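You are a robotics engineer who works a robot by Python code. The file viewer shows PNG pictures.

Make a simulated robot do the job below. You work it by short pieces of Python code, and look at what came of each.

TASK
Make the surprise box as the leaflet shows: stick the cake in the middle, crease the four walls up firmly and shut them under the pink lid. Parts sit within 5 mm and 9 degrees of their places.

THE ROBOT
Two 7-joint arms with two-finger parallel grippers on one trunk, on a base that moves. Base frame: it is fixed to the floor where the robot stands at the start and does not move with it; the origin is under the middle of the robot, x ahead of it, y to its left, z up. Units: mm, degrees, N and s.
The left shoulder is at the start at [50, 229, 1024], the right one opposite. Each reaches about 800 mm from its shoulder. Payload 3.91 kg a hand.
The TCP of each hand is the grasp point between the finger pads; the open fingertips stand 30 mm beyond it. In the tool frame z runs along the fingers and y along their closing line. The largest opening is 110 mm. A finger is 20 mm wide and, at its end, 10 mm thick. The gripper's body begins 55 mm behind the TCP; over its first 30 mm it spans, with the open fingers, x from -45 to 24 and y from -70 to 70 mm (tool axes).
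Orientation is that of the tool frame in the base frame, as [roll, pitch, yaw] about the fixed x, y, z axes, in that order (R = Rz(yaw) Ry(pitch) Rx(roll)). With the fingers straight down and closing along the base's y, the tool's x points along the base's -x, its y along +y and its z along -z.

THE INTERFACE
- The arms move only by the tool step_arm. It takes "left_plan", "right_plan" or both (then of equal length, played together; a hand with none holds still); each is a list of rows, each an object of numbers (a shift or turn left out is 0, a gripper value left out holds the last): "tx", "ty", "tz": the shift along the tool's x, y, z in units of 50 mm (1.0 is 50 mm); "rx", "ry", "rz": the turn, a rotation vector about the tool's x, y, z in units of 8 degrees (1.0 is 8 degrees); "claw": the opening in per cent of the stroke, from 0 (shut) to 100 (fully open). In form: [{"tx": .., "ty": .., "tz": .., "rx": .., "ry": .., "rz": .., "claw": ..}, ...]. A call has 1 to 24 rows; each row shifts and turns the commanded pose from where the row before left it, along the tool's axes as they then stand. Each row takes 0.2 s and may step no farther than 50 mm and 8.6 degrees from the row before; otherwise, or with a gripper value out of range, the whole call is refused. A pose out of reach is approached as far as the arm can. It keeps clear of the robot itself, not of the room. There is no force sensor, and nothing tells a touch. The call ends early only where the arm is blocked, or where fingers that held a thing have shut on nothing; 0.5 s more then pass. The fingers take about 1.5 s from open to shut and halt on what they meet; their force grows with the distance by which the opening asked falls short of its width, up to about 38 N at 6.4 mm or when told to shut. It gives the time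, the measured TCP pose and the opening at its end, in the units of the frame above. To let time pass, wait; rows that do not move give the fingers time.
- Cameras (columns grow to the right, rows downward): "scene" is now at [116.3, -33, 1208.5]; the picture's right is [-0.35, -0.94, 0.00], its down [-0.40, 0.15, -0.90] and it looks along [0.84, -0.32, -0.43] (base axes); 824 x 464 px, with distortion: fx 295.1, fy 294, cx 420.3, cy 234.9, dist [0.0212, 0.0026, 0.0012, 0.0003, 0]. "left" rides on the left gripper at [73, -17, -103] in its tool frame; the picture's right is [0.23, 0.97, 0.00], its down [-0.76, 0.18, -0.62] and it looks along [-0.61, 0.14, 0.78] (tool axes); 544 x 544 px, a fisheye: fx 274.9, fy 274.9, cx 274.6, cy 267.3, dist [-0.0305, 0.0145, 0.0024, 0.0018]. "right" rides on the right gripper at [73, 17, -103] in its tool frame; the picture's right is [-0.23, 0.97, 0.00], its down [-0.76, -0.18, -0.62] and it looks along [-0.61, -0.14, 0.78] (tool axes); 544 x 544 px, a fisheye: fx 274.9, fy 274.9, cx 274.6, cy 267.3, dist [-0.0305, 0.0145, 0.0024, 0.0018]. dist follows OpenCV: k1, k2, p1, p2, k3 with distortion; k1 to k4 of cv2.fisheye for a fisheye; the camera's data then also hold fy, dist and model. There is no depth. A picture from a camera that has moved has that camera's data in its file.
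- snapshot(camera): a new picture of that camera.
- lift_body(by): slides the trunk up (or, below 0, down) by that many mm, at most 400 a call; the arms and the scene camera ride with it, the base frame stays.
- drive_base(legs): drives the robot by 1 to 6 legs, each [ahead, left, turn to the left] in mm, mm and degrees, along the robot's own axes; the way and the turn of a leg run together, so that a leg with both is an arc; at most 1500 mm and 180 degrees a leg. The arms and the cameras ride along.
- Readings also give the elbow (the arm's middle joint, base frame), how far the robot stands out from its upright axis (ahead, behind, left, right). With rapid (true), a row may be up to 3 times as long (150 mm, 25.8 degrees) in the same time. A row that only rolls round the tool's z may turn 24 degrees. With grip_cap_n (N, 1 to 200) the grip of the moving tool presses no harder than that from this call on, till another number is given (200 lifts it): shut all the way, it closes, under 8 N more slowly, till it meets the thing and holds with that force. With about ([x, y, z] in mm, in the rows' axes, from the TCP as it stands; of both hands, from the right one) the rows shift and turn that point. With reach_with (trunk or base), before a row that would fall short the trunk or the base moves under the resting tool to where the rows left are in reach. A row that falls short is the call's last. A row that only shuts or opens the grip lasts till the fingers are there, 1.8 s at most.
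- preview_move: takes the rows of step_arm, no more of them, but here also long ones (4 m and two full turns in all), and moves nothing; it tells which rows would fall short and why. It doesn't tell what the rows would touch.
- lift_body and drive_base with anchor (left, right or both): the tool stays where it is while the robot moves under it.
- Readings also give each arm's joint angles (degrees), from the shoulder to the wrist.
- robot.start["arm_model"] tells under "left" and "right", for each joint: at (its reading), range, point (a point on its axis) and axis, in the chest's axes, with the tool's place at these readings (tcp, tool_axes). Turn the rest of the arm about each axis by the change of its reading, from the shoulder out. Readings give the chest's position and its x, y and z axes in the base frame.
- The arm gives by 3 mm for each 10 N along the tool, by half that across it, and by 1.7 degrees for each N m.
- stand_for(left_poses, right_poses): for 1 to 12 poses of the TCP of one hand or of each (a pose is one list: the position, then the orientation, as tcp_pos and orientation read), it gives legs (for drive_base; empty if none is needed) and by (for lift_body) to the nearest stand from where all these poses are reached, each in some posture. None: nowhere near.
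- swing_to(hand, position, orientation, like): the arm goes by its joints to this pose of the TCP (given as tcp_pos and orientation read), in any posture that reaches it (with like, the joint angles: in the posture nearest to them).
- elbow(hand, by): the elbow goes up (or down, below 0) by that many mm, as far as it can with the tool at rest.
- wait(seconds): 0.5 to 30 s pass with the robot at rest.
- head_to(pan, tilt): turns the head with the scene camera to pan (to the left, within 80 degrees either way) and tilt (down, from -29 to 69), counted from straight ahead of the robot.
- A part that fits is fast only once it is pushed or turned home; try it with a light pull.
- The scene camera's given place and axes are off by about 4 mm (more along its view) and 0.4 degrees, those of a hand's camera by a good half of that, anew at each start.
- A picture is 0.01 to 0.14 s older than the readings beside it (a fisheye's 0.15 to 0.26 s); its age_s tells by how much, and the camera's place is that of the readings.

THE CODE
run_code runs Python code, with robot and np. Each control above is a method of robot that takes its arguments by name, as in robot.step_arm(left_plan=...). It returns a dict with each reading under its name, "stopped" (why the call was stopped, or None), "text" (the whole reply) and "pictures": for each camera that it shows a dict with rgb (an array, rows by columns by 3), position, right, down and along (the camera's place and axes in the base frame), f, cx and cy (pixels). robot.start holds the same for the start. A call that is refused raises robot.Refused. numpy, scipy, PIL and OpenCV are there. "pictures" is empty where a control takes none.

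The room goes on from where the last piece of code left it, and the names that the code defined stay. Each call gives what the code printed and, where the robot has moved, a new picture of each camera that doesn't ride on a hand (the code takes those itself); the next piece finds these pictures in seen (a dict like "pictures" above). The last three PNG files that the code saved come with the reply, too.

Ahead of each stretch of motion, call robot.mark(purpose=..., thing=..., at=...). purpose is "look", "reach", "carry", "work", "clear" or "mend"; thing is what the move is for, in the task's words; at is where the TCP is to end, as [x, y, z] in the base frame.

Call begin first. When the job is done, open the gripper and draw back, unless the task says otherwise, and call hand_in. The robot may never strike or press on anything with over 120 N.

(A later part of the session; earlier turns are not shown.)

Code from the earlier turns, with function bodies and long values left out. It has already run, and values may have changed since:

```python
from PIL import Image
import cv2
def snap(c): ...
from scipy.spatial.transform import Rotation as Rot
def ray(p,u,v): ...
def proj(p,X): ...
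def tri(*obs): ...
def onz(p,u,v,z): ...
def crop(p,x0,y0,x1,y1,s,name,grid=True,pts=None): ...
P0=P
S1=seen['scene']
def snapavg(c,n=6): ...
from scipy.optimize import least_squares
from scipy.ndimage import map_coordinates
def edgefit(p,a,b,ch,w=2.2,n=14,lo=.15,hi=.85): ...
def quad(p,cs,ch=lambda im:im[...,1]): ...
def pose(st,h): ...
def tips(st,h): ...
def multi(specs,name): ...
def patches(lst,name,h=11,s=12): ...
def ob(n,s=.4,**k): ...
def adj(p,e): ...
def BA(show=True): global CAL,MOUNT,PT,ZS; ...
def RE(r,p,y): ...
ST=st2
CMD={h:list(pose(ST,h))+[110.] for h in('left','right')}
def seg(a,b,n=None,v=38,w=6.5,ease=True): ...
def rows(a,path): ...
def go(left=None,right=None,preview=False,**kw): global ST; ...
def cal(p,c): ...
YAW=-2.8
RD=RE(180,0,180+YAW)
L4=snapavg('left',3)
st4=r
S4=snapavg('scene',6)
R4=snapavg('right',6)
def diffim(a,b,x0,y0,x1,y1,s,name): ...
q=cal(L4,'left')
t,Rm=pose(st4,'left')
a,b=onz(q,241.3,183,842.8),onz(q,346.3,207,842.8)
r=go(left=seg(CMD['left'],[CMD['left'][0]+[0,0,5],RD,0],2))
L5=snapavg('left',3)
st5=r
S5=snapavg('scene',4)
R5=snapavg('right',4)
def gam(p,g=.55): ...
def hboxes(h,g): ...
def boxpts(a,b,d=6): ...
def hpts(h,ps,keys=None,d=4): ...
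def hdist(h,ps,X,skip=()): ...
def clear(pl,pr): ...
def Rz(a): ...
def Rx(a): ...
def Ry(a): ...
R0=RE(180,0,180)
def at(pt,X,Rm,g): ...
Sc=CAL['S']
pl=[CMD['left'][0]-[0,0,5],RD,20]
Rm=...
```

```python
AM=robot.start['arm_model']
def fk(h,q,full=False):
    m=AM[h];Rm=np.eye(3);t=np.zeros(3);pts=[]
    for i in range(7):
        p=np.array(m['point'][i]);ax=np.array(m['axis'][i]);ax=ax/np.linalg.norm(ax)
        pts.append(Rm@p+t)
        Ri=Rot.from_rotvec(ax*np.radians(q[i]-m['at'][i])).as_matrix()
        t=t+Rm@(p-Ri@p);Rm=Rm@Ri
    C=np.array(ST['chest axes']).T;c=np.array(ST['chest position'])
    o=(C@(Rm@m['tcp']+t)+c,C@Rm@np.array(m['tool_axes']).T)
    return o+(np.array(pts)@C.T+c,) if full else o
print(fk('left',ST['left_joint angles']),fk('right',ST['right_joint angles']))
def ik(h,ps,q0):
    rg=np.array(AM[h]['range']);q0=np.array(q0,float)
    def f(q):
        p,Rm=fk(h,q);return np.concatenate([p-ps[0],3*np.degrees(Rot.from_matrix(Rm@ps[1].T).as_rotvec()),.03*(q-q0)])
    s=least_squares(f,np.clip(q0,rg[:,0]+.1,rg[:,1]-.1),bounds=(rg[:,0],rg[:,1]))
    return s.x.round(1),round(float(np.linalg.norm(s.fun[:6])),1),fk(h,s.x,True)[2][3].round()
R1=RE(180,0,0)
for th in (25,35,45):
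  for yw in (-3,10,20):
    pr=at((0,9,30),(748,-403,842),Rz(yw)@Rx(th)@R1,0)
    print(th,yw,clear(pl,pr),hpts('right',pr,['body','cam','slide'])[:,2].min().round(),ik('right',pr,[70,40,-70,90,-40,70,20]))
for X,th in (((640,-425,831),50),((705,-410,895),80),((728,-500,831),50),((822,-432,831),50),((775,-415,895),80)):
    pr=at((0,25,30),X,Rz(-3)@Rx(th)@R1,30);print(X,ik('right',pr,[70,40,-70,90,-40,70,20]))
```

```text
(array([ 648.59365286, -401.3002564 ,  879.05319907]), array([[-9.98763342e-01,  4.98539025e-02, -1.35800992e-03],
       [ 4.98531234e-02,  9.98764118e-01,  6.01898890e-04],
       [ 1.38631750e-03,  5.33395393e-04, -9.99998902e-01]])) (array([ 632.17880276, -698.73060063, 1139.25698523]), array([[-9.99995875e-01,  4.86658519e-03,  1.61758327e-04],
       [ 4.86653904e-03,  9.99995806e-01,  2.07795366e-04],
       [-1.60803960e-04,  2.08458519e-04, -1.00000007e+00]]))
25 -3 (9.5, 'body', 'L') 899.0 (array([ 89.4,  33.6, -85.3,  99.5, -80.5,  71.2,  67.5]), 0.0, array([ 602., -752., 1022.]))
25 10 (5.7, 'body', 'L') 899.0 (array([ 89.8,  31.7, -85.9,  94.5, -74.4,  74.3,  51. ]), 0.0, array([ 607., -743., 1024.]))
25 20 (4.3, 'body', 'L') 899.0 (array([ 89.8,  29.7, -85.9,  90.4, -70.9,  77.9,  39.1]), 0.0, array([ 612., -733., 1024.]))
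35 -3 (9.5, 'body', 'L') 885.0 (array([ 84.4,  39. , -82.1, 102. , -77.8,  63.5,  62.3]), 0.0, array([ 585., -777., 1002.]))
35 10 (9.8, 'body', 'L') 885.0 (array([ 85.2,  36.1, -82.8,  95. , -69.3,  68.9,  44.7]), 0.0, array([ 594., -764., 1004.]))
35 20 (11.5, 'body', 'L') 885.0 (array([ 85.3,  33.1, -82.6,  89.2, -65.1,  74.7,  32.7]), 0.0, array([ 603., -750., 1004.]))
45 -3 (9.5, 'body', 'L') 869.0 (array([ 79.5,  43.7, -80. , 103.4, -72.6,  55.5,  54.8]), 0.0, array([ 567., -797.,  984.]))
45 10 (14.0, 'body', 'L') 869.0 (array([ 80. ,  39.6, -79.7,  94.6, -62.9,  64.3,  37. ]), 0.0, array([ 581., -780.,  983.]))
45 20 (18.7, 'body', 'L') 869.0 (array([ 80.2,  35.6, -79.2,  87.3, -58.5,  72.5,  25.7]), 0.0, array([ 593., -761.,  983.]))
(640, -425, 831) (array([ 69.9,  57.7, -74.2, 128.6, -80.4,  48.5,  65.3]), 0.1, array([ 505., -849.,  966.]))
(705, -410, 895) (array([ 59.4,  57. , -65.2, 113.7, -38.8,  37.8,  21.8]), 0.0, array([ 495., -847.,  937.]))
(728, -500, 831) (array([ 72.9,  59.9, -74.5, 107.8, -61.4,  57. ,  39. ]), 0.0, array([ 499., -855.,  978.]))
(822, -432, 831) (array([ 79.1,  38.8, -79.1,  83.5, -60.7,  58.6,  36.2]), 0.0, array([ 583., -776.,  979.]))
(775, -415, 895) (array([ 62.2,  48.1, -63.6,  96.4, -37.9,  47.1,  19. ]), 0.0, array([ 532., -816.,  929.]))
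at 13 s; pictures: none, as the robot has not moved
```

```python
LF=np.array([[906.4,-182.2,822.3],[883.7,-602,823.3],[1059.2,-190.3,1080.7],[1041.8,-612.4,1080.1]])
ln=np.linalg.svd(LF-LF.mean(0))[2][2];ln*=-np.sign(ln[0])
def leafd(X): return round(float(((X-LF.mean(0))@ln).min()),1)
RH=Rz(12)@Rx(42)@R1
hold=at((0,9,30),(748,-404,842),RH,0)
pre=[hold[0]+np.array([12,-90,90]),RH,110]
qt=ik('right',pre,[80,40,-80,95,-60,65,35]);print(qt)
q0=np.array(ST['right_joint angles'])
for t in np.linspace(0,1,11):
    p,Rm,J=fk('right',q0+(qt[0]-q0)*t,True);ps=[p,Rm,110];X=hpts('right',ps)
    print(round(t,1),p.round(),J[3].round(),leafd(X),X[:,2].min().round(),clear(CMD['left'][:2]+[20],ps))
```

```text
(array([ 89.8,  46.9, -75.6,  88.9, -54.5,  82.1,  31.8]), 0.0, array([ 559., -810., 1028.]))
0.0 [ 632. -699. 1139.] [ 374. -821. 1234.] 349.4 1109.0 (189.2, 'fin+', 'R')
0.1 [ 625. -752. 1127.] [ 342. -851. 1200.] 332.5 1087.0 (243.3, 'joint', 'L')
0.2 [ 622. -791. 1102.] [ 323. -876. 1158.] 307.1 1053.0 (292.6, 'joint', 'L')
0.3 [ 627. -811. 1068.] [ 318. -894. 1112.] 274.9 1018.0 (325.0, 'cam', 'R')
0.4 [ 644. -811. 1031.] [ 329. -904. 1067.] 236.4 989.0 (327.7, 'body', 'L')
0.5 [ 669. -790.  998.] [ 354. -906. 1028.] 196.0 968.0 (288.1, 'body', 'L')
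0.6 [ 699. -750.  975.] [ 390. -901.  999.] 160.2 930.0 (238.2, 'body', 'L')
0.7 [ 726. -695.  962.] [ 433. -888.  984.] 132.1 904.0 (178.7, 'body', 'L')
0.8 [ 748. -632.  958.] [ 479. -868.  984.] 118.9 892.0 (116.9, 'body', 'L')
0.9 [ 759. -568.  959.] [ 522. -842.  999.] 106.5 890.0 (60.7, 'body', 'L')
1.0 [ 763. -507.  960.] [ 559. -810. 1028.] 99.7 894.0 (47.2, 'body', 'L')
at 13 s; pictures: none, as the robot has not moved
```

```python
print('bottle top',tri((CAL['R'],116,216),(cal(P0['scene'],'scene'),643.5,190)),'cyl top',tri((CAL['R'],202,261),(CAL['L'],17,202),(cal(P0['scene'],'scene'),586,191)))
pre=[hold[0]+np.array([12,-125,95]),RH,110]
qt=ik('right',pre,[80,40,-80,95,-60,65,35]);print(qt)
def eul(Rm): return Rot.from_matrix(Rm).as_euler('xyz',degrees=True).tolist()
robot.mark(purpose='reach',thing='middle of the box blank, to hold it down',at=hold[0].tolist())
r=robot.swing_to(hand='right',position=pre[0].tolist(),orientation=eul(RH),like=qt[0].tolist());ST=r;print(r['text']);CMD['right']=pre
print(pre[0],fk('right',r['right_joint angles'])[0])
R6=snapavg('right',4);st6=r
crop(cal(R6,'right'),100,90,440,370,4,'a.png',pts=[PT[n] for n in PT if n[:2] in('B_','e_','ca')])
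```

```text
bottle top (array([ 652.3, -915.5,  958.9]), [0.7, 0.7]) cyl top (array([ 771.4, -841.2,  928.6]), [0.9, 1.7, 1.2])
(array([ 89.8,  50.4, -74.7,  87.5, -53.2,  85.7,  28.4]), 0.0, array([ 545., -824., 1028.]))
time: 16.7
left_tcp_pos: [648.5, -400.9, 879.3]
left_orientation: [179.9, 0.1, 177.2]
left_finger_gap: 19.9
left_joint angles: [106.8, 10.2, -98.7, 102.8, -74.9, 81.2, -92.4]
left_elbow: [630.0, -105.3, 1108.8]
right_tcp_pos: [763.0, -542.7, 964.6]
right_orientation: [-138.2, 0.3, 11.9]
right_finger_gap: 110.1
right_joint angles: [90.2, 50.5, -75.4, 87.5, -52.9, 85.5, 28.4]
right_elbow: [544.7, -821.9, 1031.1]
trunk travel left (down, up): [-244.0, 259.0]
robot x, y, heading: [284.7, -364.7, -0.4]
stands out: [596.0, 295.0, 316.0, 523.0]
chest position: [284.4, -366.9, 1023.9]
chest axes: [[1.0, -0.0039, 0.0001], [0.0039, 1.0, 0.0], [-0.0001, 0.0, 1.0]]
head pan, tilt: [0.0, 42.0]
[ 762.7830258  -542.09310696  965.31652022] [ 762.17949571 -542.17458943  964.61820052]
at 17 s; pictures: scene, a.png
```

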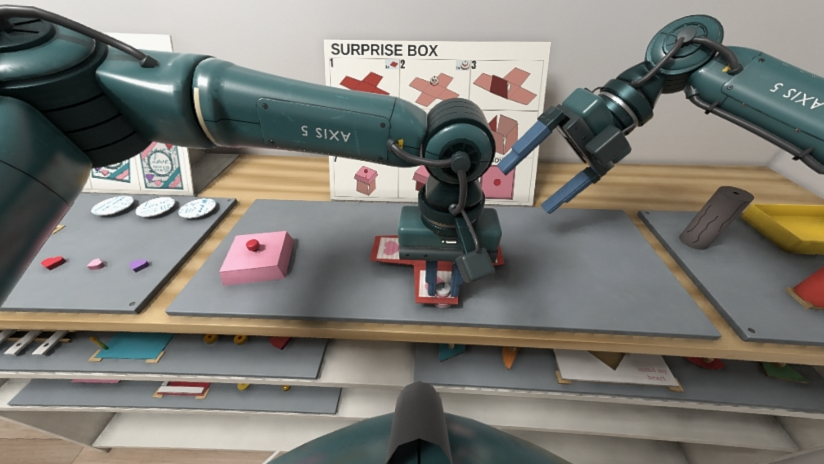

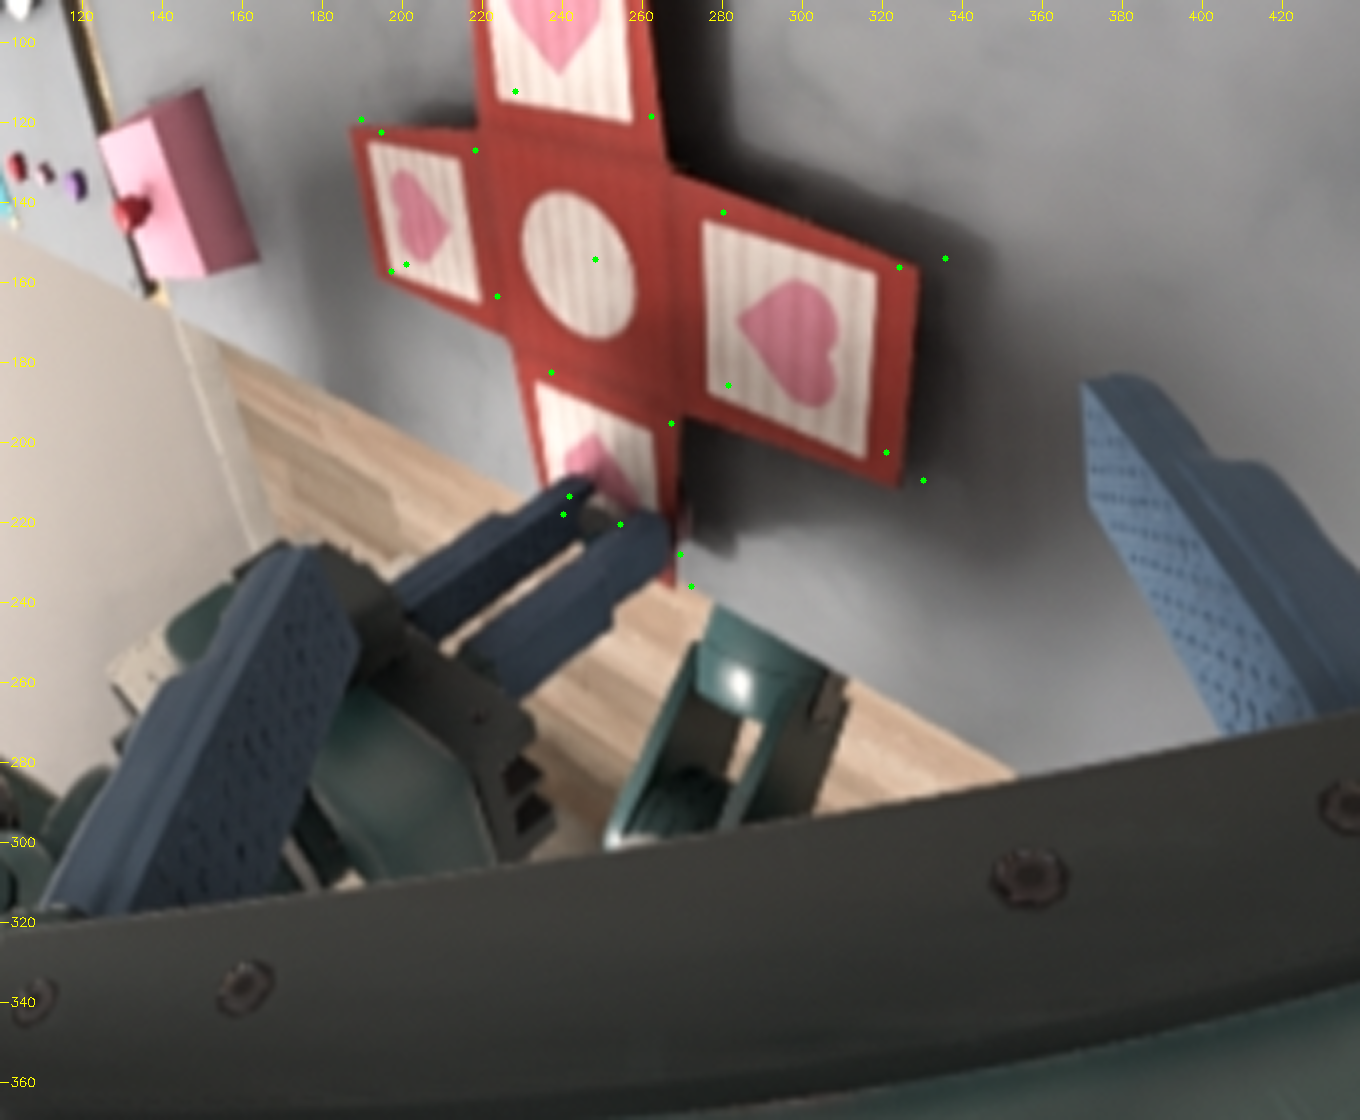

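```python
hold=at((0,9,30),(745,-404,842),RH,0)
up=[hold[0]+[0,-3,14],RH,0]
pr=seg(CMD['right'],up,7)
for p_ in pr: p_[2]=0
pr+=seg(up,[hold[0]+[0,0,-4],RH,0],3)
plf=seg(CMD['left'],[CMD['left'][0]-[0,0,5],RD,0],3)
print([clear([plf[-1][0],RD,20],[p_[0],p_[1],max(0,110-14*i)]) for i,p_ in enumerate(pr)])
go(left=plf,right=pr,preview=True)
r=go(left=plf,right=pr)
R7=snapavg('right',4);L7=snapavg('left',4);S7=snapavg('scene',4);st7=r
crop(cal(R7,'right'),100,60,440,340,4,'a.png',pts=[PT[n] for n in PT if n[:2] in('B_','e_','ca')])
crop(cal(L7,'left'),110,90,440,370,4,'b.png',pts=[PT[n] for n in PT if n[:2] in('B_','e_','ca')])
```

```text
[(47.3, 'body', 'L'), (45.4, 'body', 'L'), (43.2, 'body', 'L'), (31.5, 'body', 'L'), (16.7, 'body', 'L'), (12.7, 'body', 'L'), (10.6, 'body', 'L'), (10.5, 'body', 'L'), (10.5, 'body', 'L'), (10.4, 'body', 'L')]
every row is in reach
left at [ 648.7 -400.4  875.6] err [0.4 0.1 1.3] [ 0.1 -0.2  0. ] gap 19.9 q [106.5, 10.3, -99.0, 103.1, -75.5, 80.8, -92.2]
right at [ 745.8 -417.8  872.5] err [-2.  -0.7  6.2] [0.5 0.2 0.2] gap 0.1 q [81.6, 38.7, -80.7, 94.6, -63.5, 66.6, 37.0]
t 19.0 chest [282.4, -366.9, 1024.6] []
at 19 s; pictures: scene, a.png, b.png
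```

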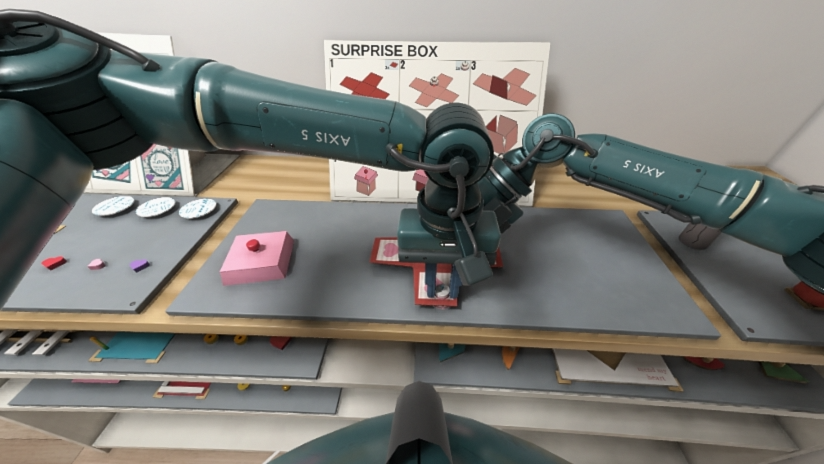

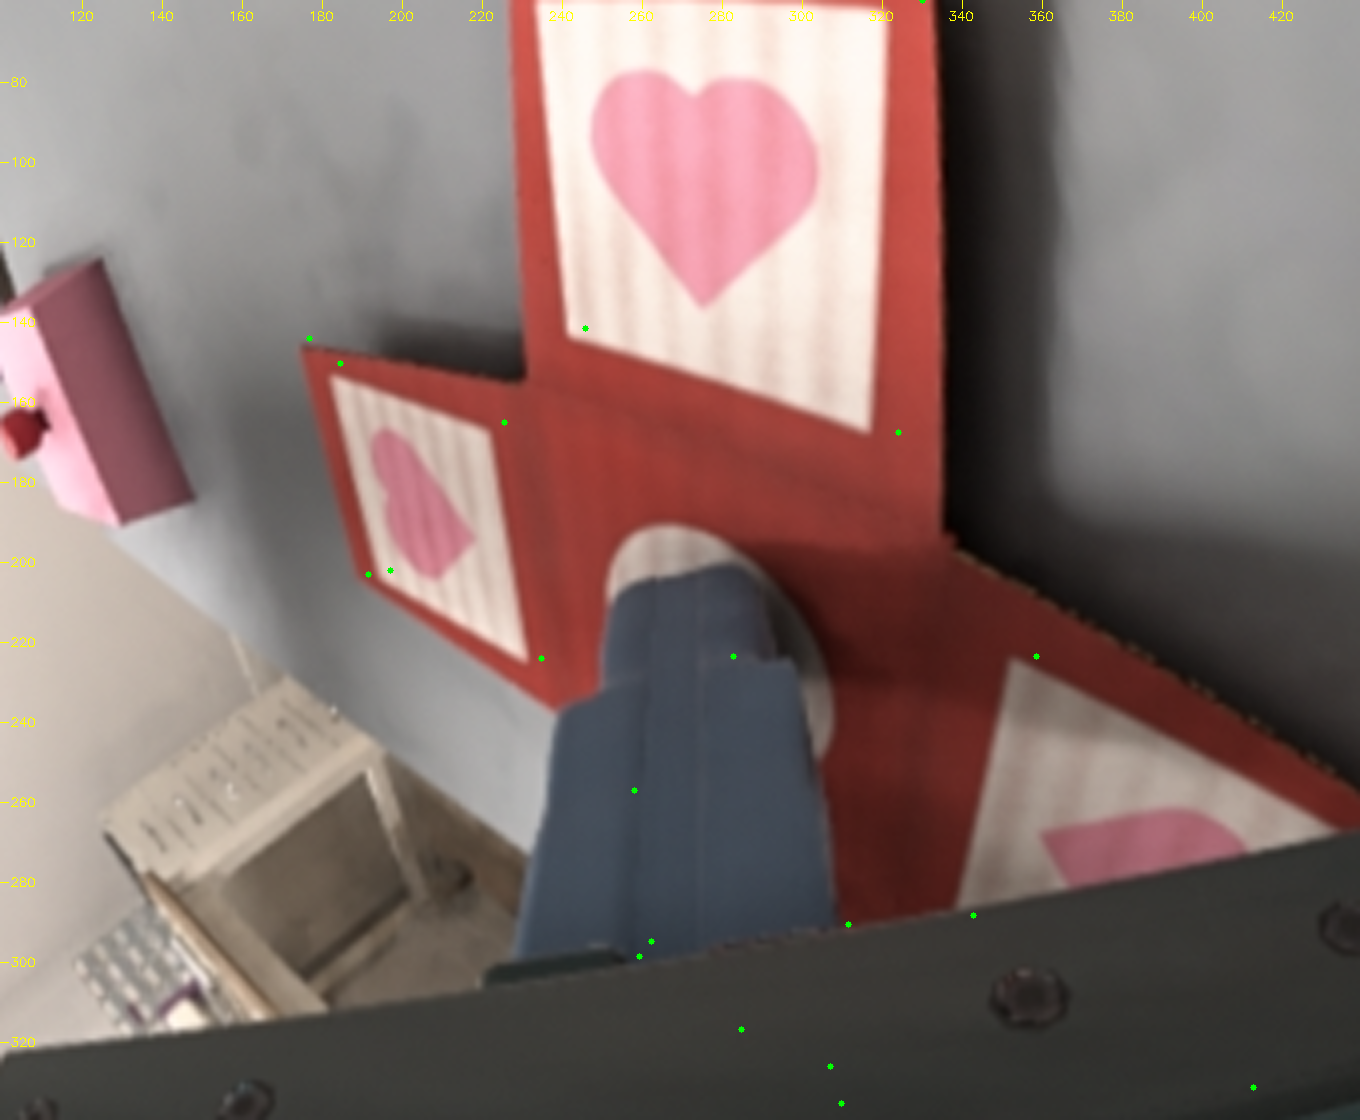

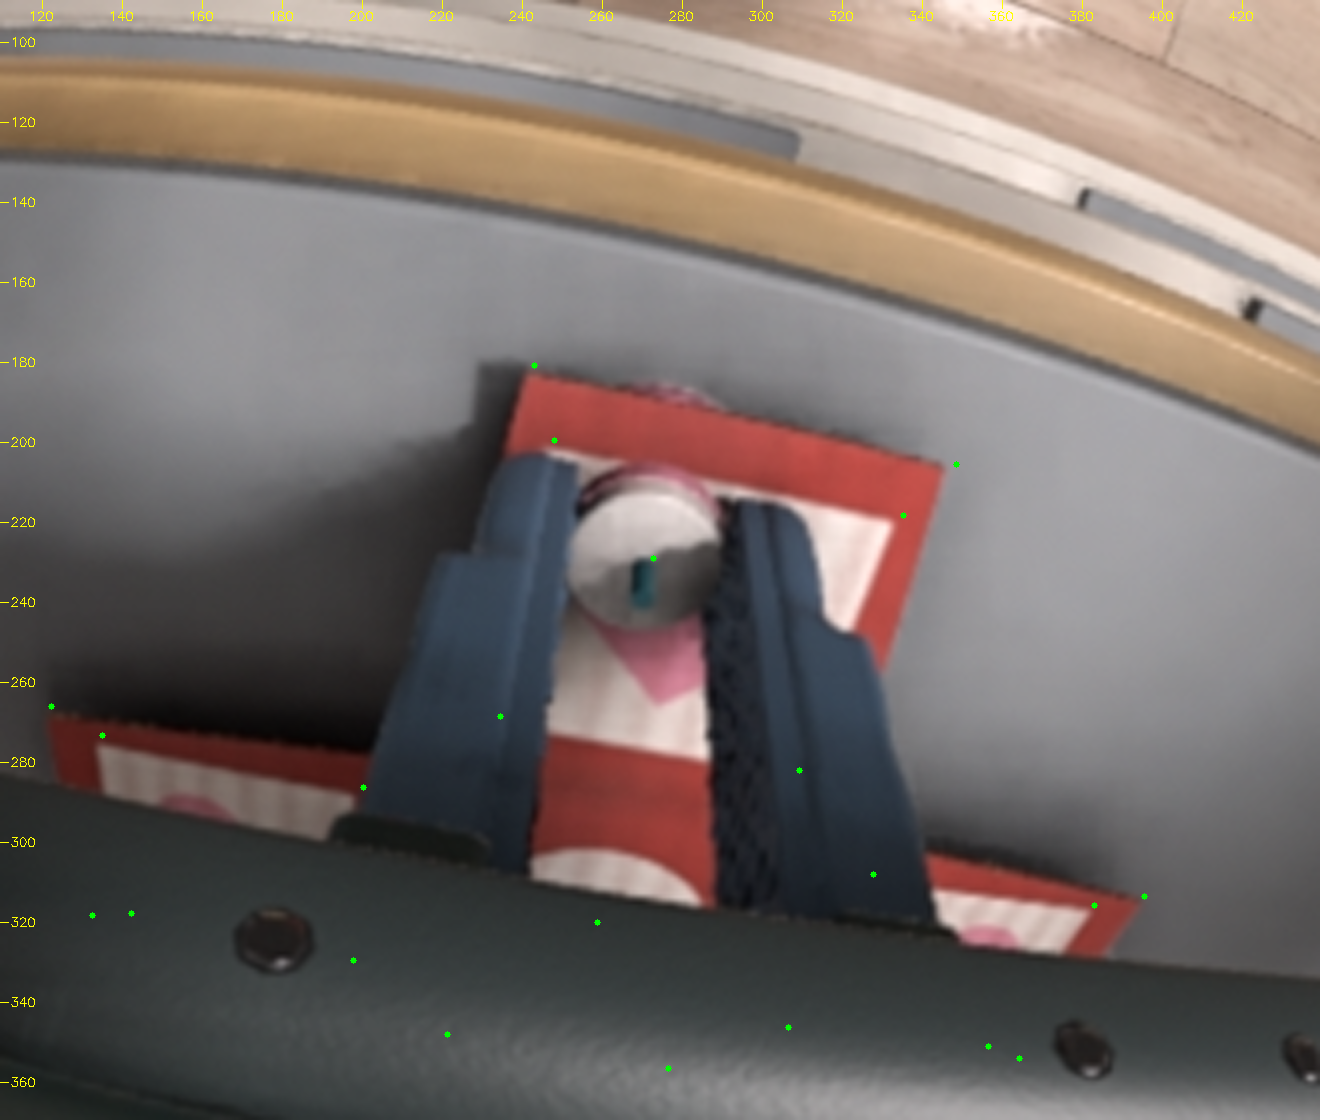

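```python
ex=Rz(YAW)@np.array([1.,0,0]);ey=Rz(YAW)@np.array([0,1.,0]);ez=np.array([0,0,1.])
c0=CMD['left'][0].copy()
robot.mark(purpose='work',thing='cake, slid off the near wall',at=(c0-ex*42+ez*1.5).tolist())
r=go(left=seg(CMD['left'],[c0-ex*7+ez*1,RD,0],4),grip_cap_n=25)
L8=snapavg('left',3);R8=snapavg('right',3)
multi([(L7,200,150,370,320,5),(L8,200,150,370,320,5)],'a.png')
diffim(R7,R8,100,40,440,320,3,'b.png')
```

```text
left at [ 647.2 -400.2  876.9] err [ 5.9 -0.   1.6] [-0.1 -0.9  0.3] gap 19.4 q [106.8, 10.3, -99.0, 104.1, -76.1, 80.6, -90.9]
t 20.0 chest [284.0, -366.2, 1023.8] []
at 20 s; pictures: scene, a.png, b.png
```

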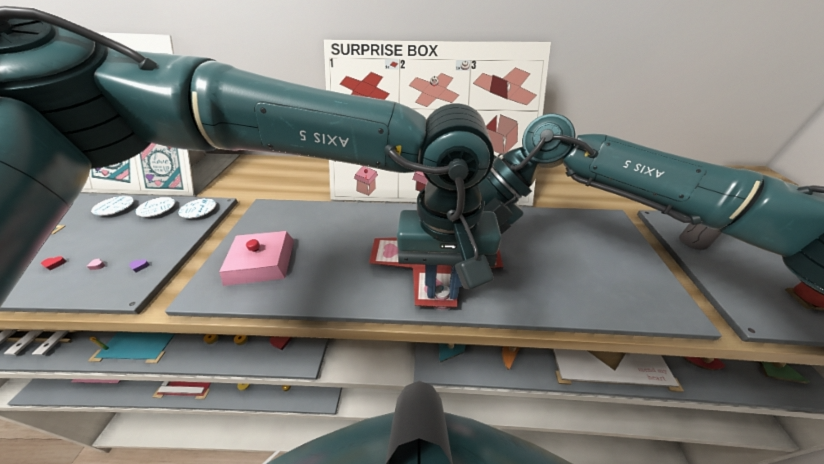

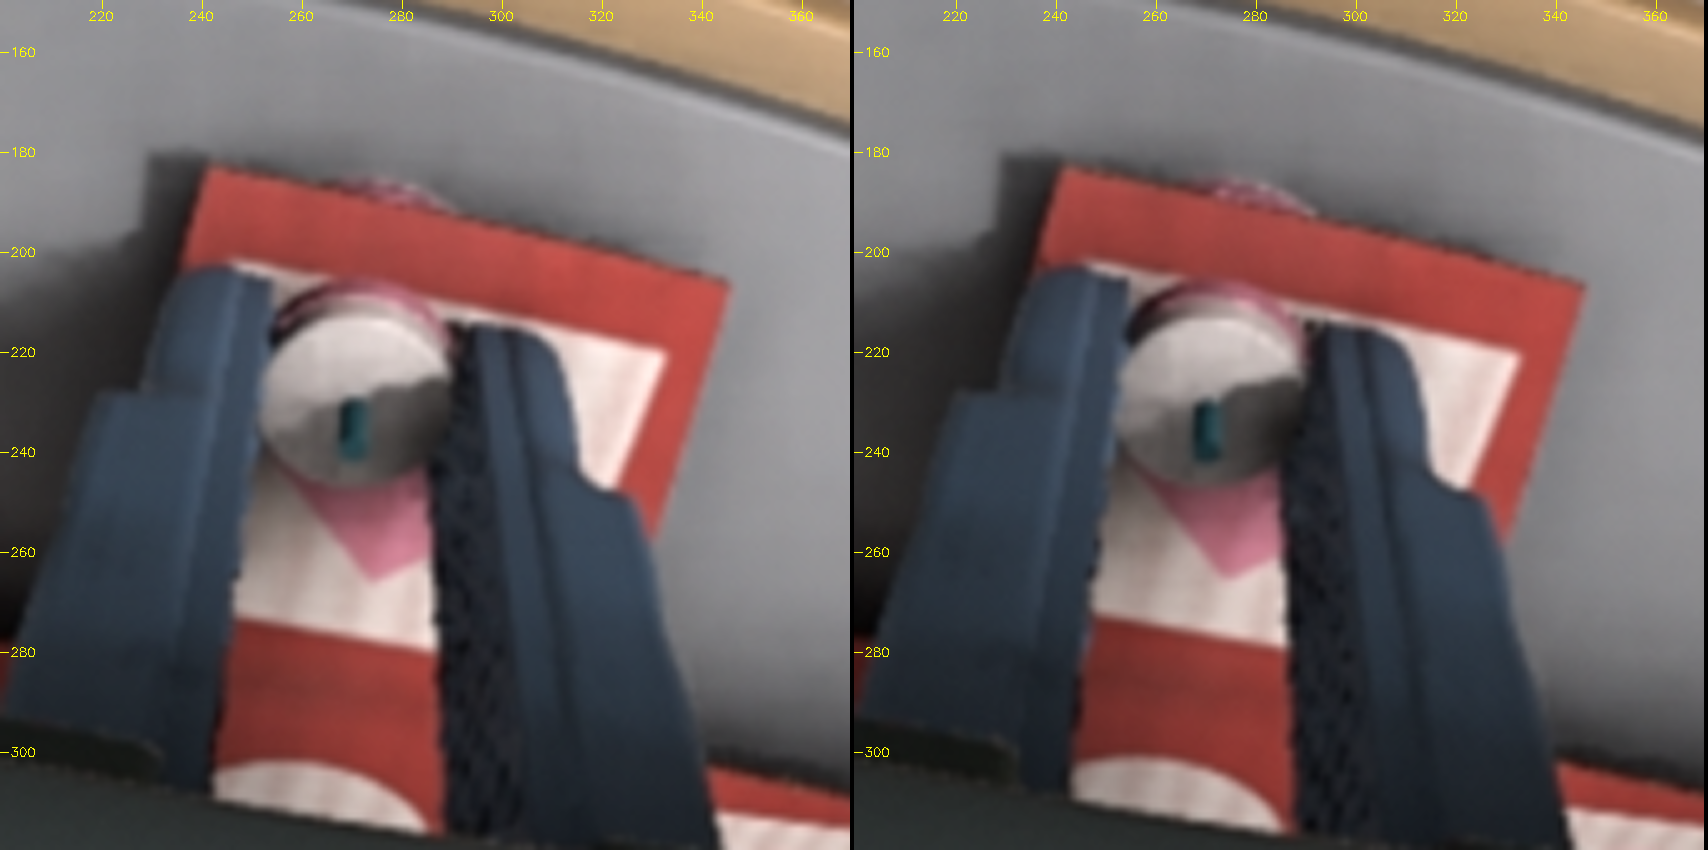

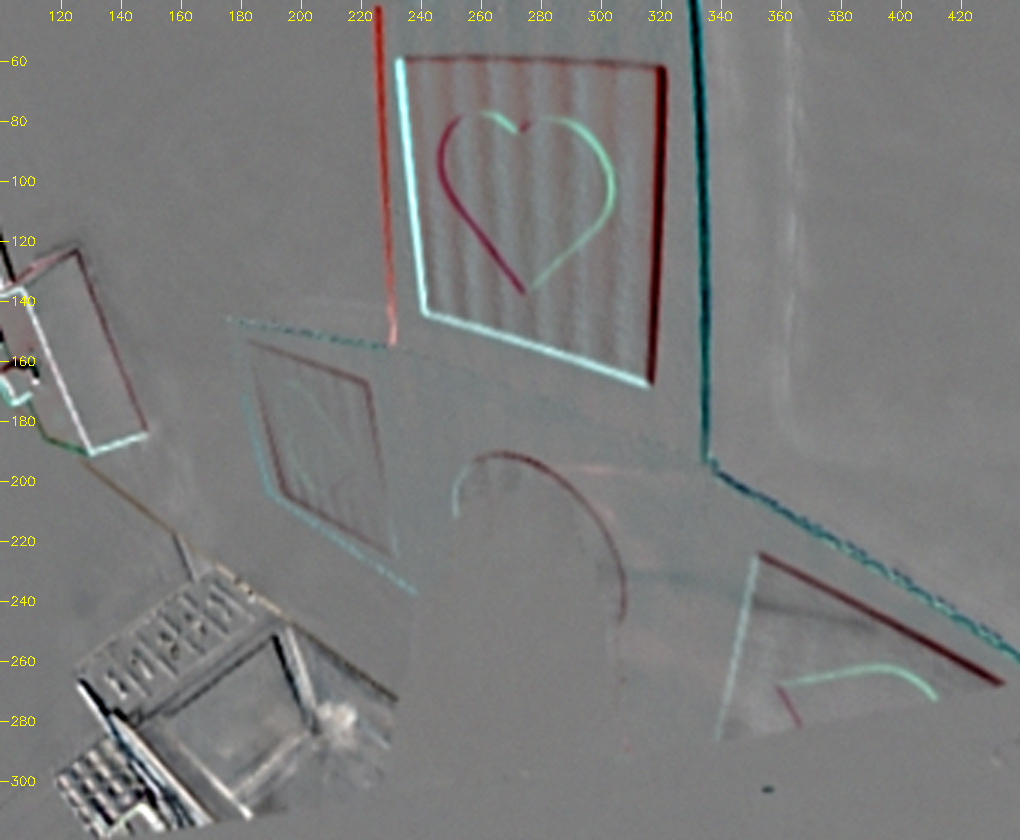

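```python
tg=[CMD['left'][0].copy(),Rz(-14)@RD,0]
print(clear([tg[0]+[6,0,1],tg[1],20],[pose(ST,'right')[0],pose(ST,'right')[1],0]), pose(ST,'right')[0]-CMD['right'][0])
r=go(left=seg(CMD['left'],tg,5),grip_cap_n=36)
L9=snapavg('left',3);R9=snapavg('right',3);st9=r
multi([(L8,200,150,370,320,5),(L9,200,150,370,320,5)],'a.png')
diffim(R8,R9,100,40,440,320,3,'b.png')
print(pose(ST,'right')[0]-CMD['right'][0])
```

```text
(13.2, 'body', 'L') [-1.9830258   0.59310696  5.58347978]
left at [ 644.3 -399.3  877.5] err [3.  0.9 2.2] [ 0.2 -0.7  0.7] gap 19.1 q [106.4, 10.3, -98.7, 104.5, -76.4, 81.0, -104.0]
t 21.3 chest [283.0, -367.2, 1024.7] []
[-4.5830258   0.79310696  5.98347978]
at 21 s; pictures: scene, a.png, b.png
```

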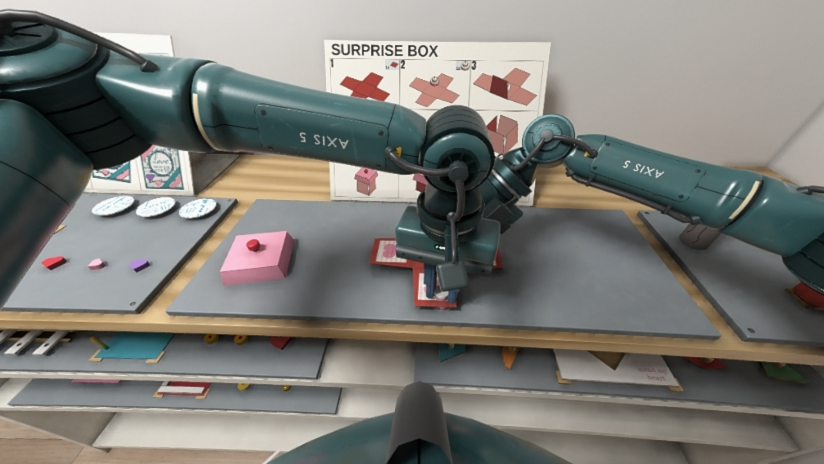

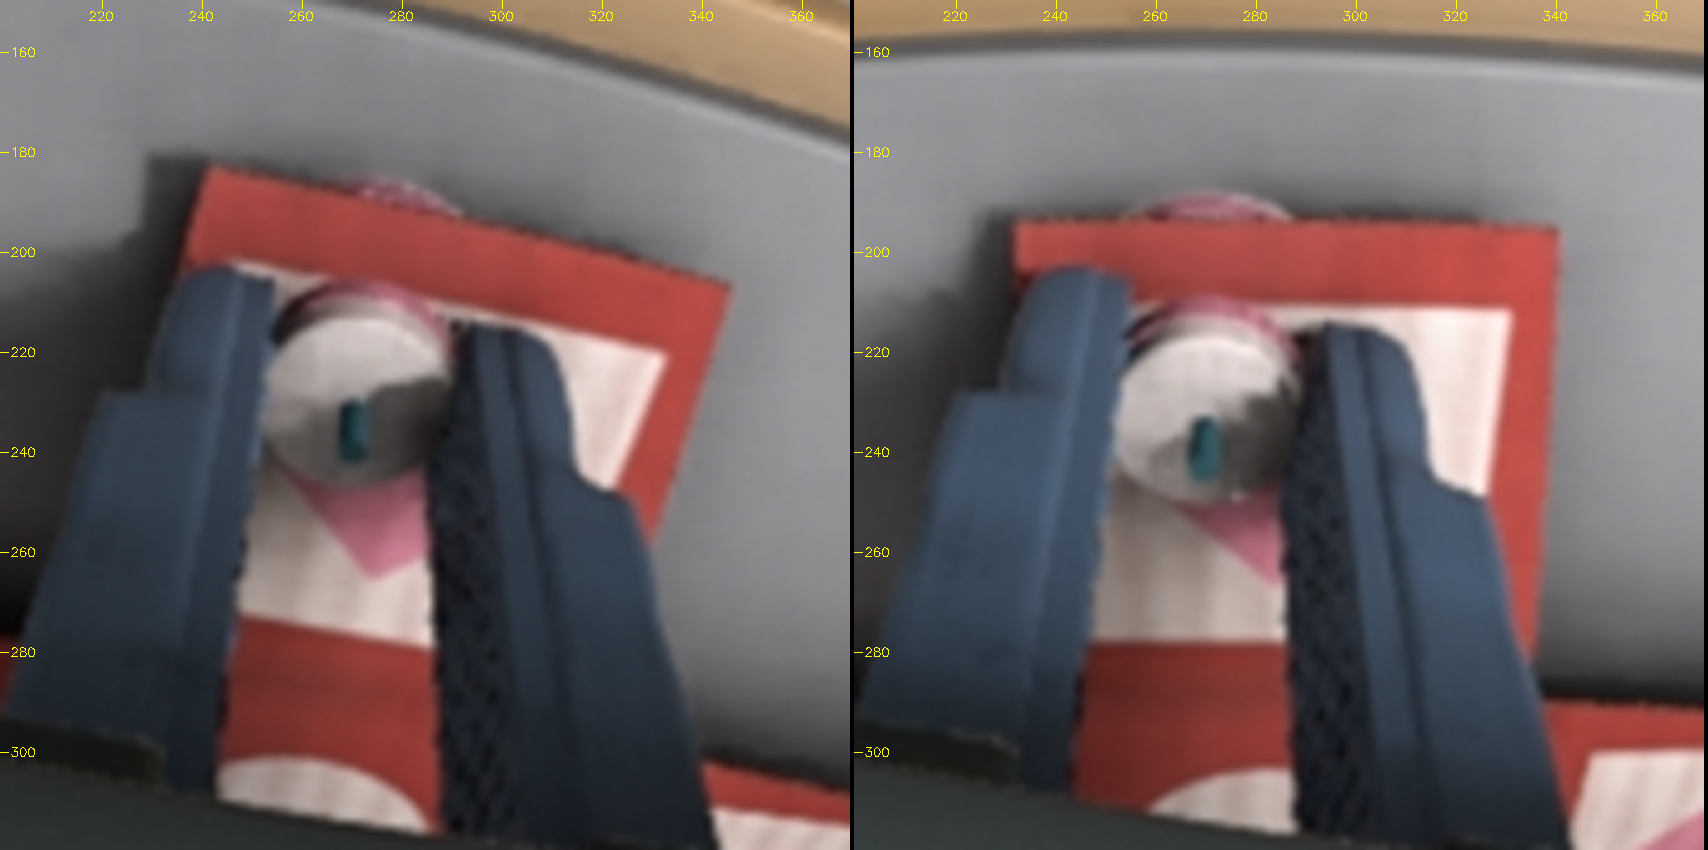

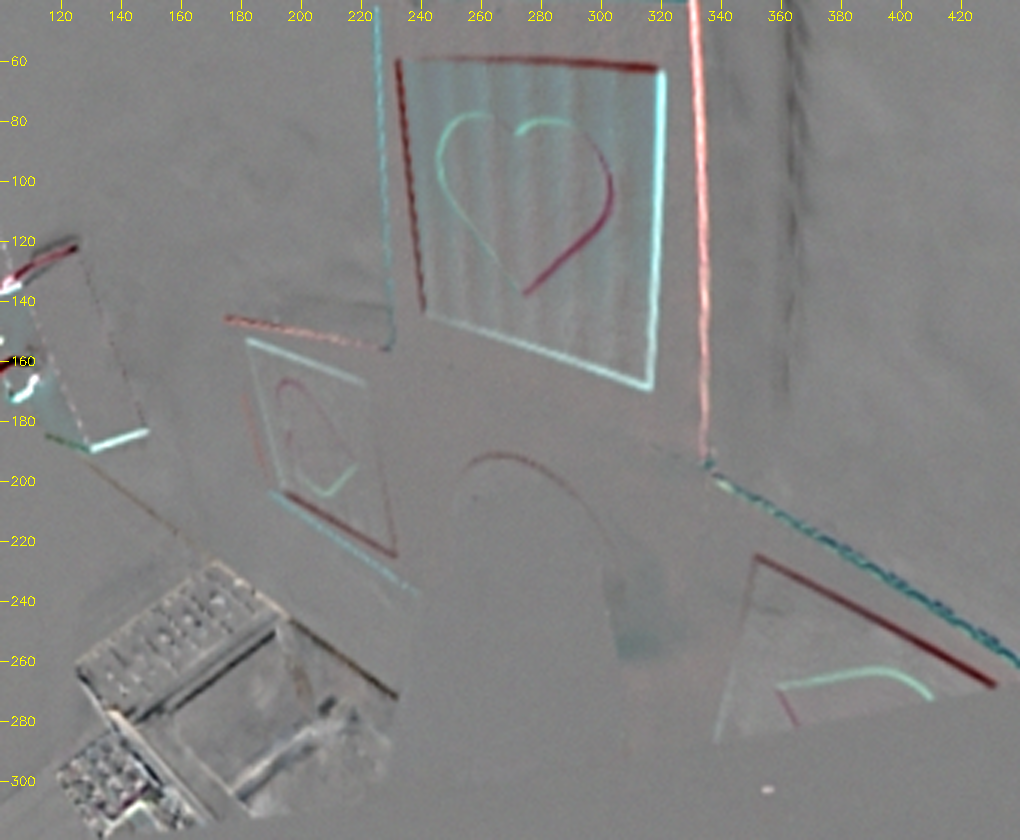

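```python
tg=[np.array([646.2,-399.8,885.]),Rz(-14)@RD,0]
robot.mark(purpose='mend',thing='cake, caught in the near wall',at=tg[0].tolist())
r=go(left=seg(CMD['left'],tg,5))
L10=snapavg('left',3);R10=snapavg('right',3);S10=snapavg('scene',3);st10=r
multi([(L9,200,150,370,320,5),(L10,200,150,370,320,5)],'a.png')
diffim(R9,R10,100,40,440,320,3,'b.png')
multi([(S7,360,220,520,330,5),(S10,360,220,520,330,5)],'c.png')
print(pose(ST,'right')[0]-CMD['right'][0])
```

```text
left at [ 645.2 -399.6  884.4] err [-1.   0.2 -0.6] [-0.   0.   0.1] gap 19.1 q [106.6, 10.6, -97.7, 103.7, -75.0, 82.0, -105.6]
t 22.7 chest [283.0, -367.4, 1024.6] []
[-4.5830258   1.49310696  6.78347978]
at 23 s; pictures: scene, a.png, b.png, c.png
```

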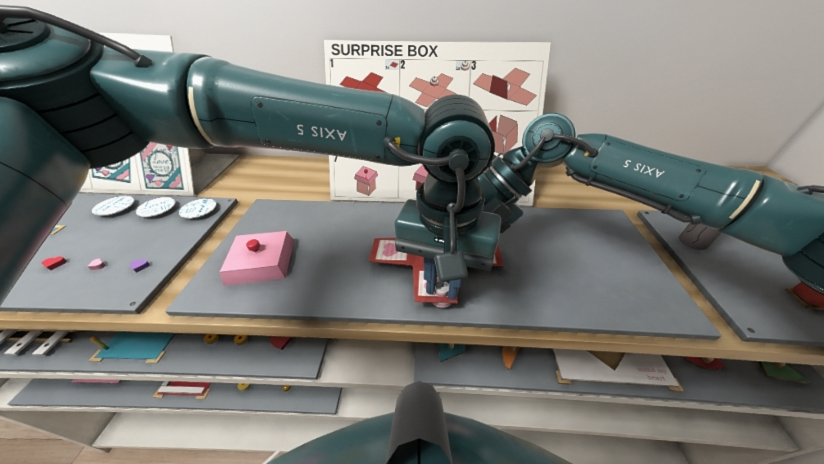

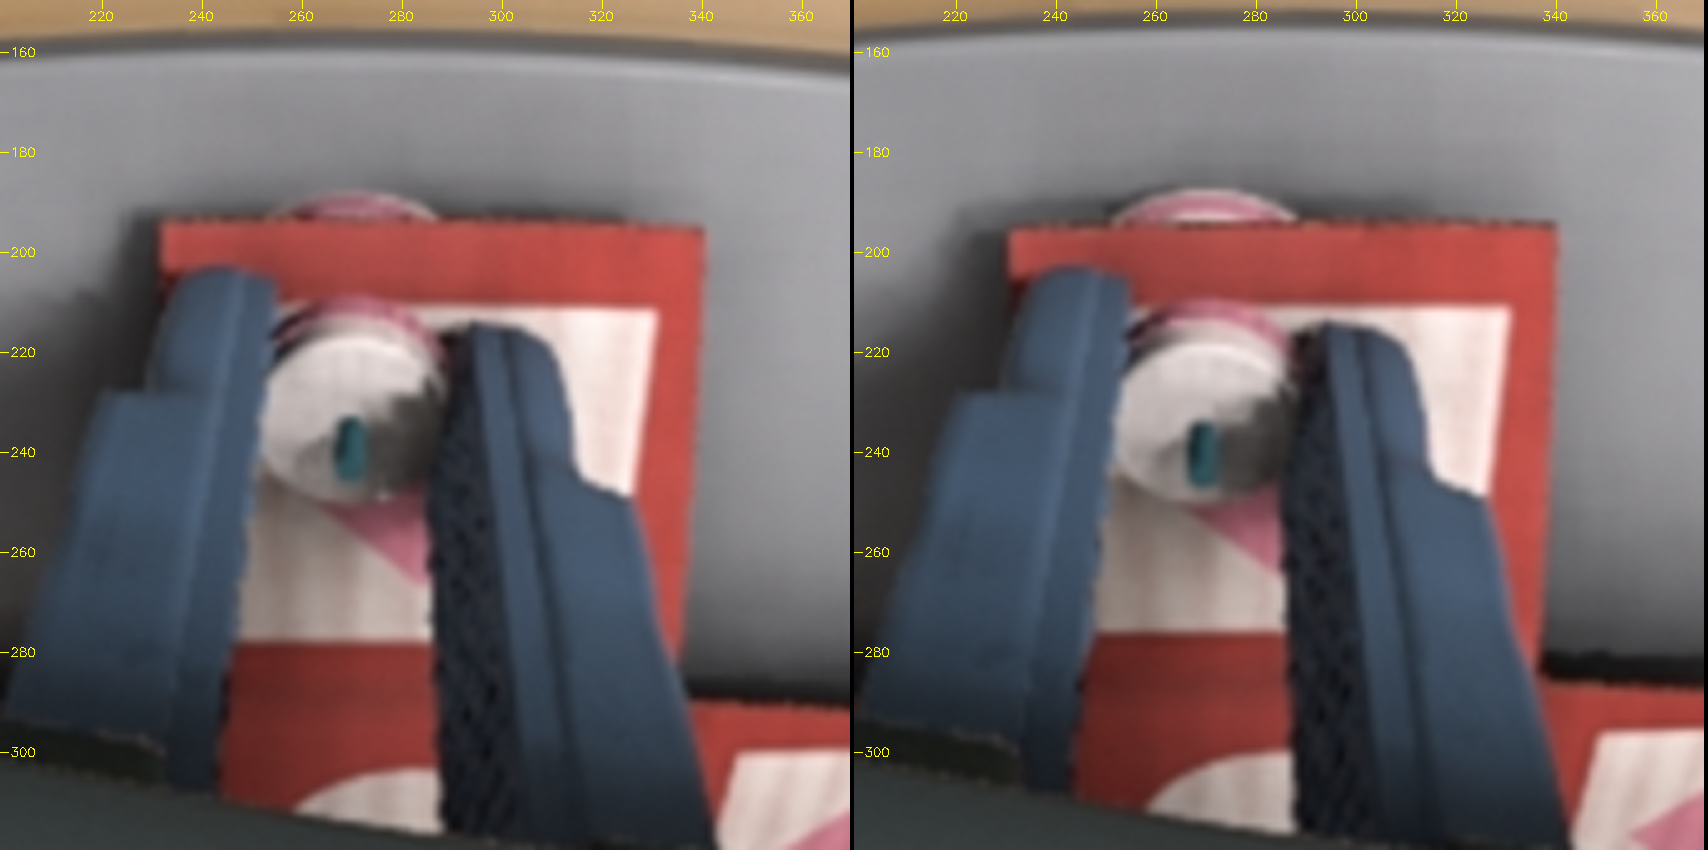

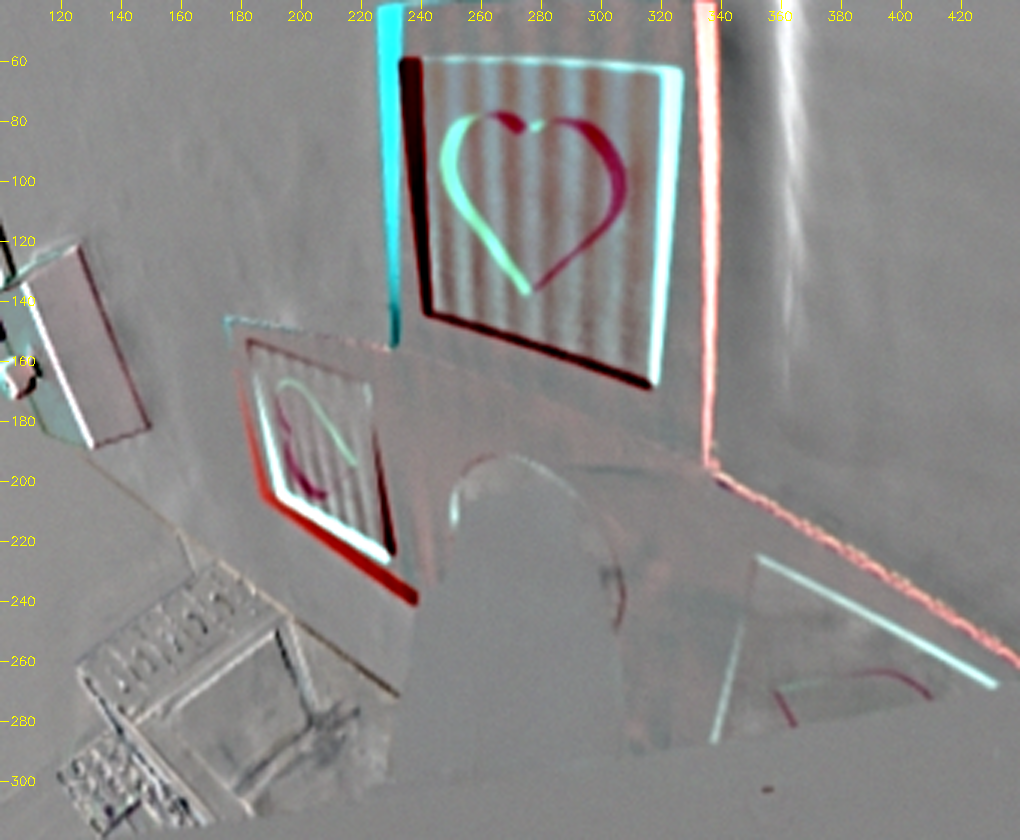

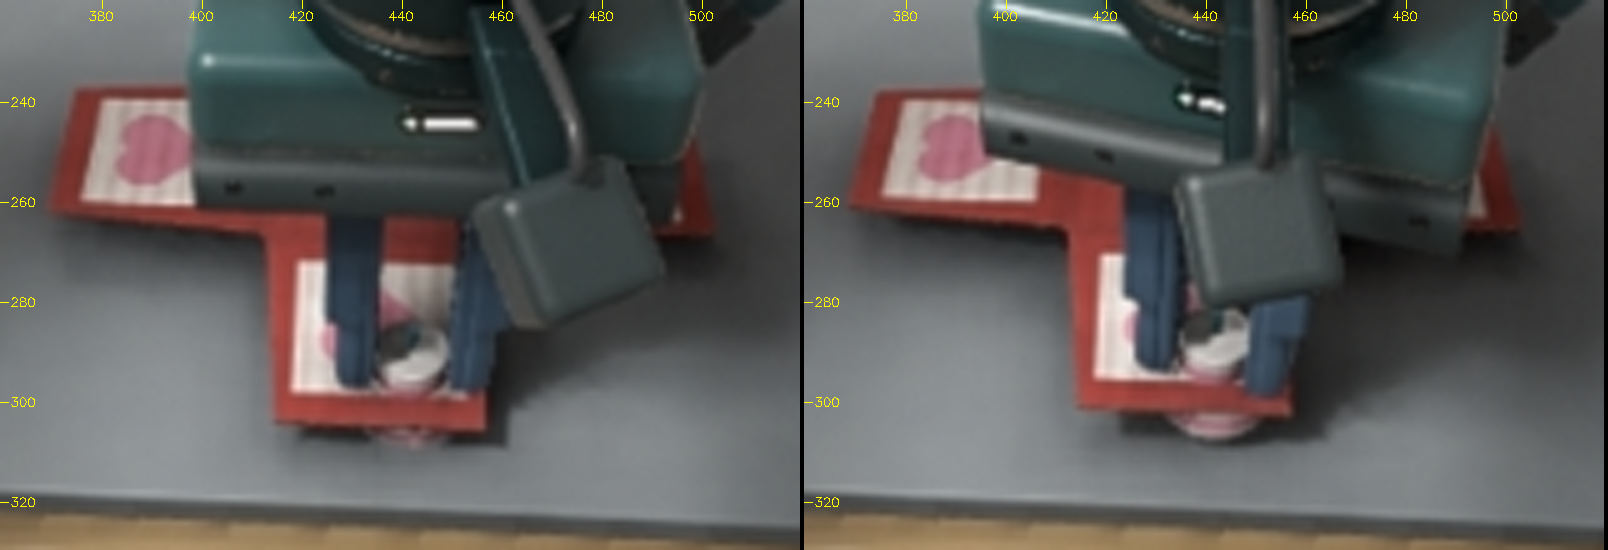

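```python
DIR={'near':180,'right':-90,'far':0,'left':90};HG=35.
def fl(k,r,l,ang,off=0):
    a=np.radians(ang);v=np.array([HG+(r-HG)*np.cos(a)-off*np.sin(a),l,(r-HG)*np.sin(a)+off*np.cos(a)]) if r>HG else np.array([r,l,off])
    return Rz(DIR[k])@v
def W(x,v): return np.array(v)@Rot.from_euler('xyz',x[3:6],degrees=True).as_matrix().T+x[:3]
def edges(x,white=True,outline=False):
    E=[]
    for k,a in zip(DIR,x[6:]):
        if white:
            c=[fl(k,45.7,-24.5,a),fl(k,45.7,24.5,a),fl(k,94.3,24.5,a),fl(k,94.3,-24.5,a)]
            E+=[(k,'w',W(x,c[i]),W(x,c[(i+1)%4])) for i in range(4)]
        if outline:
            c=[fl(k,35,35,a),fl(k,104.3,29,a),fl(k,104.3,-29,a),fl(k,35,-35,a)]
            E+=[(k,'o',W(x,c[i]),W(x,c[i+1])) for i in range(3)]
    return E
def draw(p,x,box,s,name=None,extra=None):
    x0,y0,x1,y1=box;crop(p,x0,y0,x1,y1,s,'_t.bmp',pts=extra);im=np.array(Image.open('_t.bmp'))
    for k,t,a,b in edges(x,True,True):
        uv=(proj(p,np.linspace(a,b,8))-[x0-.5,y0-.5])*s;cv2.polylines(im,[uv.round().astype(np.int32)],False,(0,255,255) if t=='o' else (0,90,255),1,cv2.LINE_AA)
    if name: Image.fromarray(im).save(name)
    return im
def side(ims,name):
    H=max(i.shape[0] for i in ims);Image.fromarray(np.hstack([np.pad(i,((0,H-i.shape[0]),(0,4),(0,0))) for i in ims])).save(name)
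def isred(c): return c[0]>1.55*c[1] and c[0]>40
def fitblank(ps,x,free=None,w=(7,4,2.5),prior=None):
    x=np.array(x,float);xs=x.copy();free=list(range(10)) if free is None else free
    for wd in w:
        M=[]
        for p in ps:
            im=p['rgb'].astype(float)
            for j,(k,t,a,b) in enumerate(edges(x)):
                for f in np.linspace(.12,.88,7):
                    c,c2=proj(p,[a+(b-a)*f,a+(b-a)*(f+.02)]);d=(c2-c)/np.linalg.norm(c2-c);n=np.array([-d[1],d[0]])
                    s=np.arange(-wd-2,wd+2.01,.25);q=c+s[:,None]*n
                    if q.min()<1 or q[:,0].max()>im.shape[1]-2 or q[:,1].max()>im.shape[0]-2: continue
                    v=np.stack([map_coordinates(im[...,i],[q[:,1],q[:,0]],order=1) for i in range(3)],1)
                    g=np.gradient(v[:,1]);g=np.convolve(g,np.ones(5)/5,'same');i=8+np.argmax(g[8:-8])
                    lo,hi=v[i-8],v[i+8]
                    if not(isred(lo) and hi[0]<1.35*hi[1] and hi[1]>1.9*lo[1] and hi[0]>1.1*lo[0]): continue
                    gg=np.clip(g[i-6:i+7]-.4*g[i],0,None);M.append((p,j,f,c+n*(gg@s[i-6:i+7])/gg.sum(),n))
        def res(y):
            z=x.copy();z[free]=y;E=edges(z);out=[]
            for p in ps:
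                m=[o for o in M if o[0] is p]
                if m: out.append(((proj(p,[E[j][2]+(E[j][3]-E[j][2])*f for _,j,f,c,n in m])-[o[3] for o in m])*[o[4] for o in m]).sum(1))
            return np.concatenate(out+[(z-xs)*(.02 if prior is None else np.array(prior))])
        sol=least_squares(res,x[free],loss='soft_l1',f_scale=.6);x[free]=sol.x
    print('fit',x.round(1),'n',[sum(1 for o in M if o[1]//4==i) for i in range(4)],'rms',np.sqrt(np.mean(sol.fun**2)).round(2))
    return x
np.set_printoptions(suppress=True,linewidth=200)
X0=np.array([732.8,-396.1,842.3,0,0,YAW,0,0,0,0])
fitblank([CAL['S'],CAL['L'],CAL['R']],X0)
p7=[cal(S7,'scene'),cal(L7,'left'),cal(R7,'right')];p10=[cal(S10,'scene'),cal(L10,'left'),cal(R10,'right')]
x7=fitblank(p7,X0,free=list(range(7)));x10=fitblank(p10,X0+[-1,0,1.5,0,3,0,0,0,0,0],free=list(range(7)))
fitblank(p7[2:],X0,free=list(range(6)));fitblank(p10[2:],x10,free=list(range(6)))
side([draw(p10[1],x10,(110,150,430,350),3),draw(p10[2],x10,(160,30,450,320),2.5)],'a.png')
```

```text
fit [ 733.3 -396.   842.2    0.4   -0.1   -2.9    0.8    0.7   -0.5   -0.7] n [81, 83, 82, 81] rms 0.23
fit [ 732.3 -394.2  844.3   -0.2    0.6   -2.1    0.8    0.     0.     0. ] n [25, 21, 28, 52] rms 0.97
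fit [ 731.5 -394.2  846.6   -0.6    4.1   -1.6   -2.     0.     0.     0. ] n [21, 14, 28, 61] rms 1.08
fit [ 731.5 -392.9  843.1    0.3    0.4   -2.5    0.     0.     0.     0. ] n [0, 13, 28, 28] rms 0.23
fit [ 730.4 -392.1  844.8    0.3    3.8   -2.3   -2.     0.     0.     0. ] n [0, 13, 28, 28] rms 0.23
at 23 s; pictures: a.png
```

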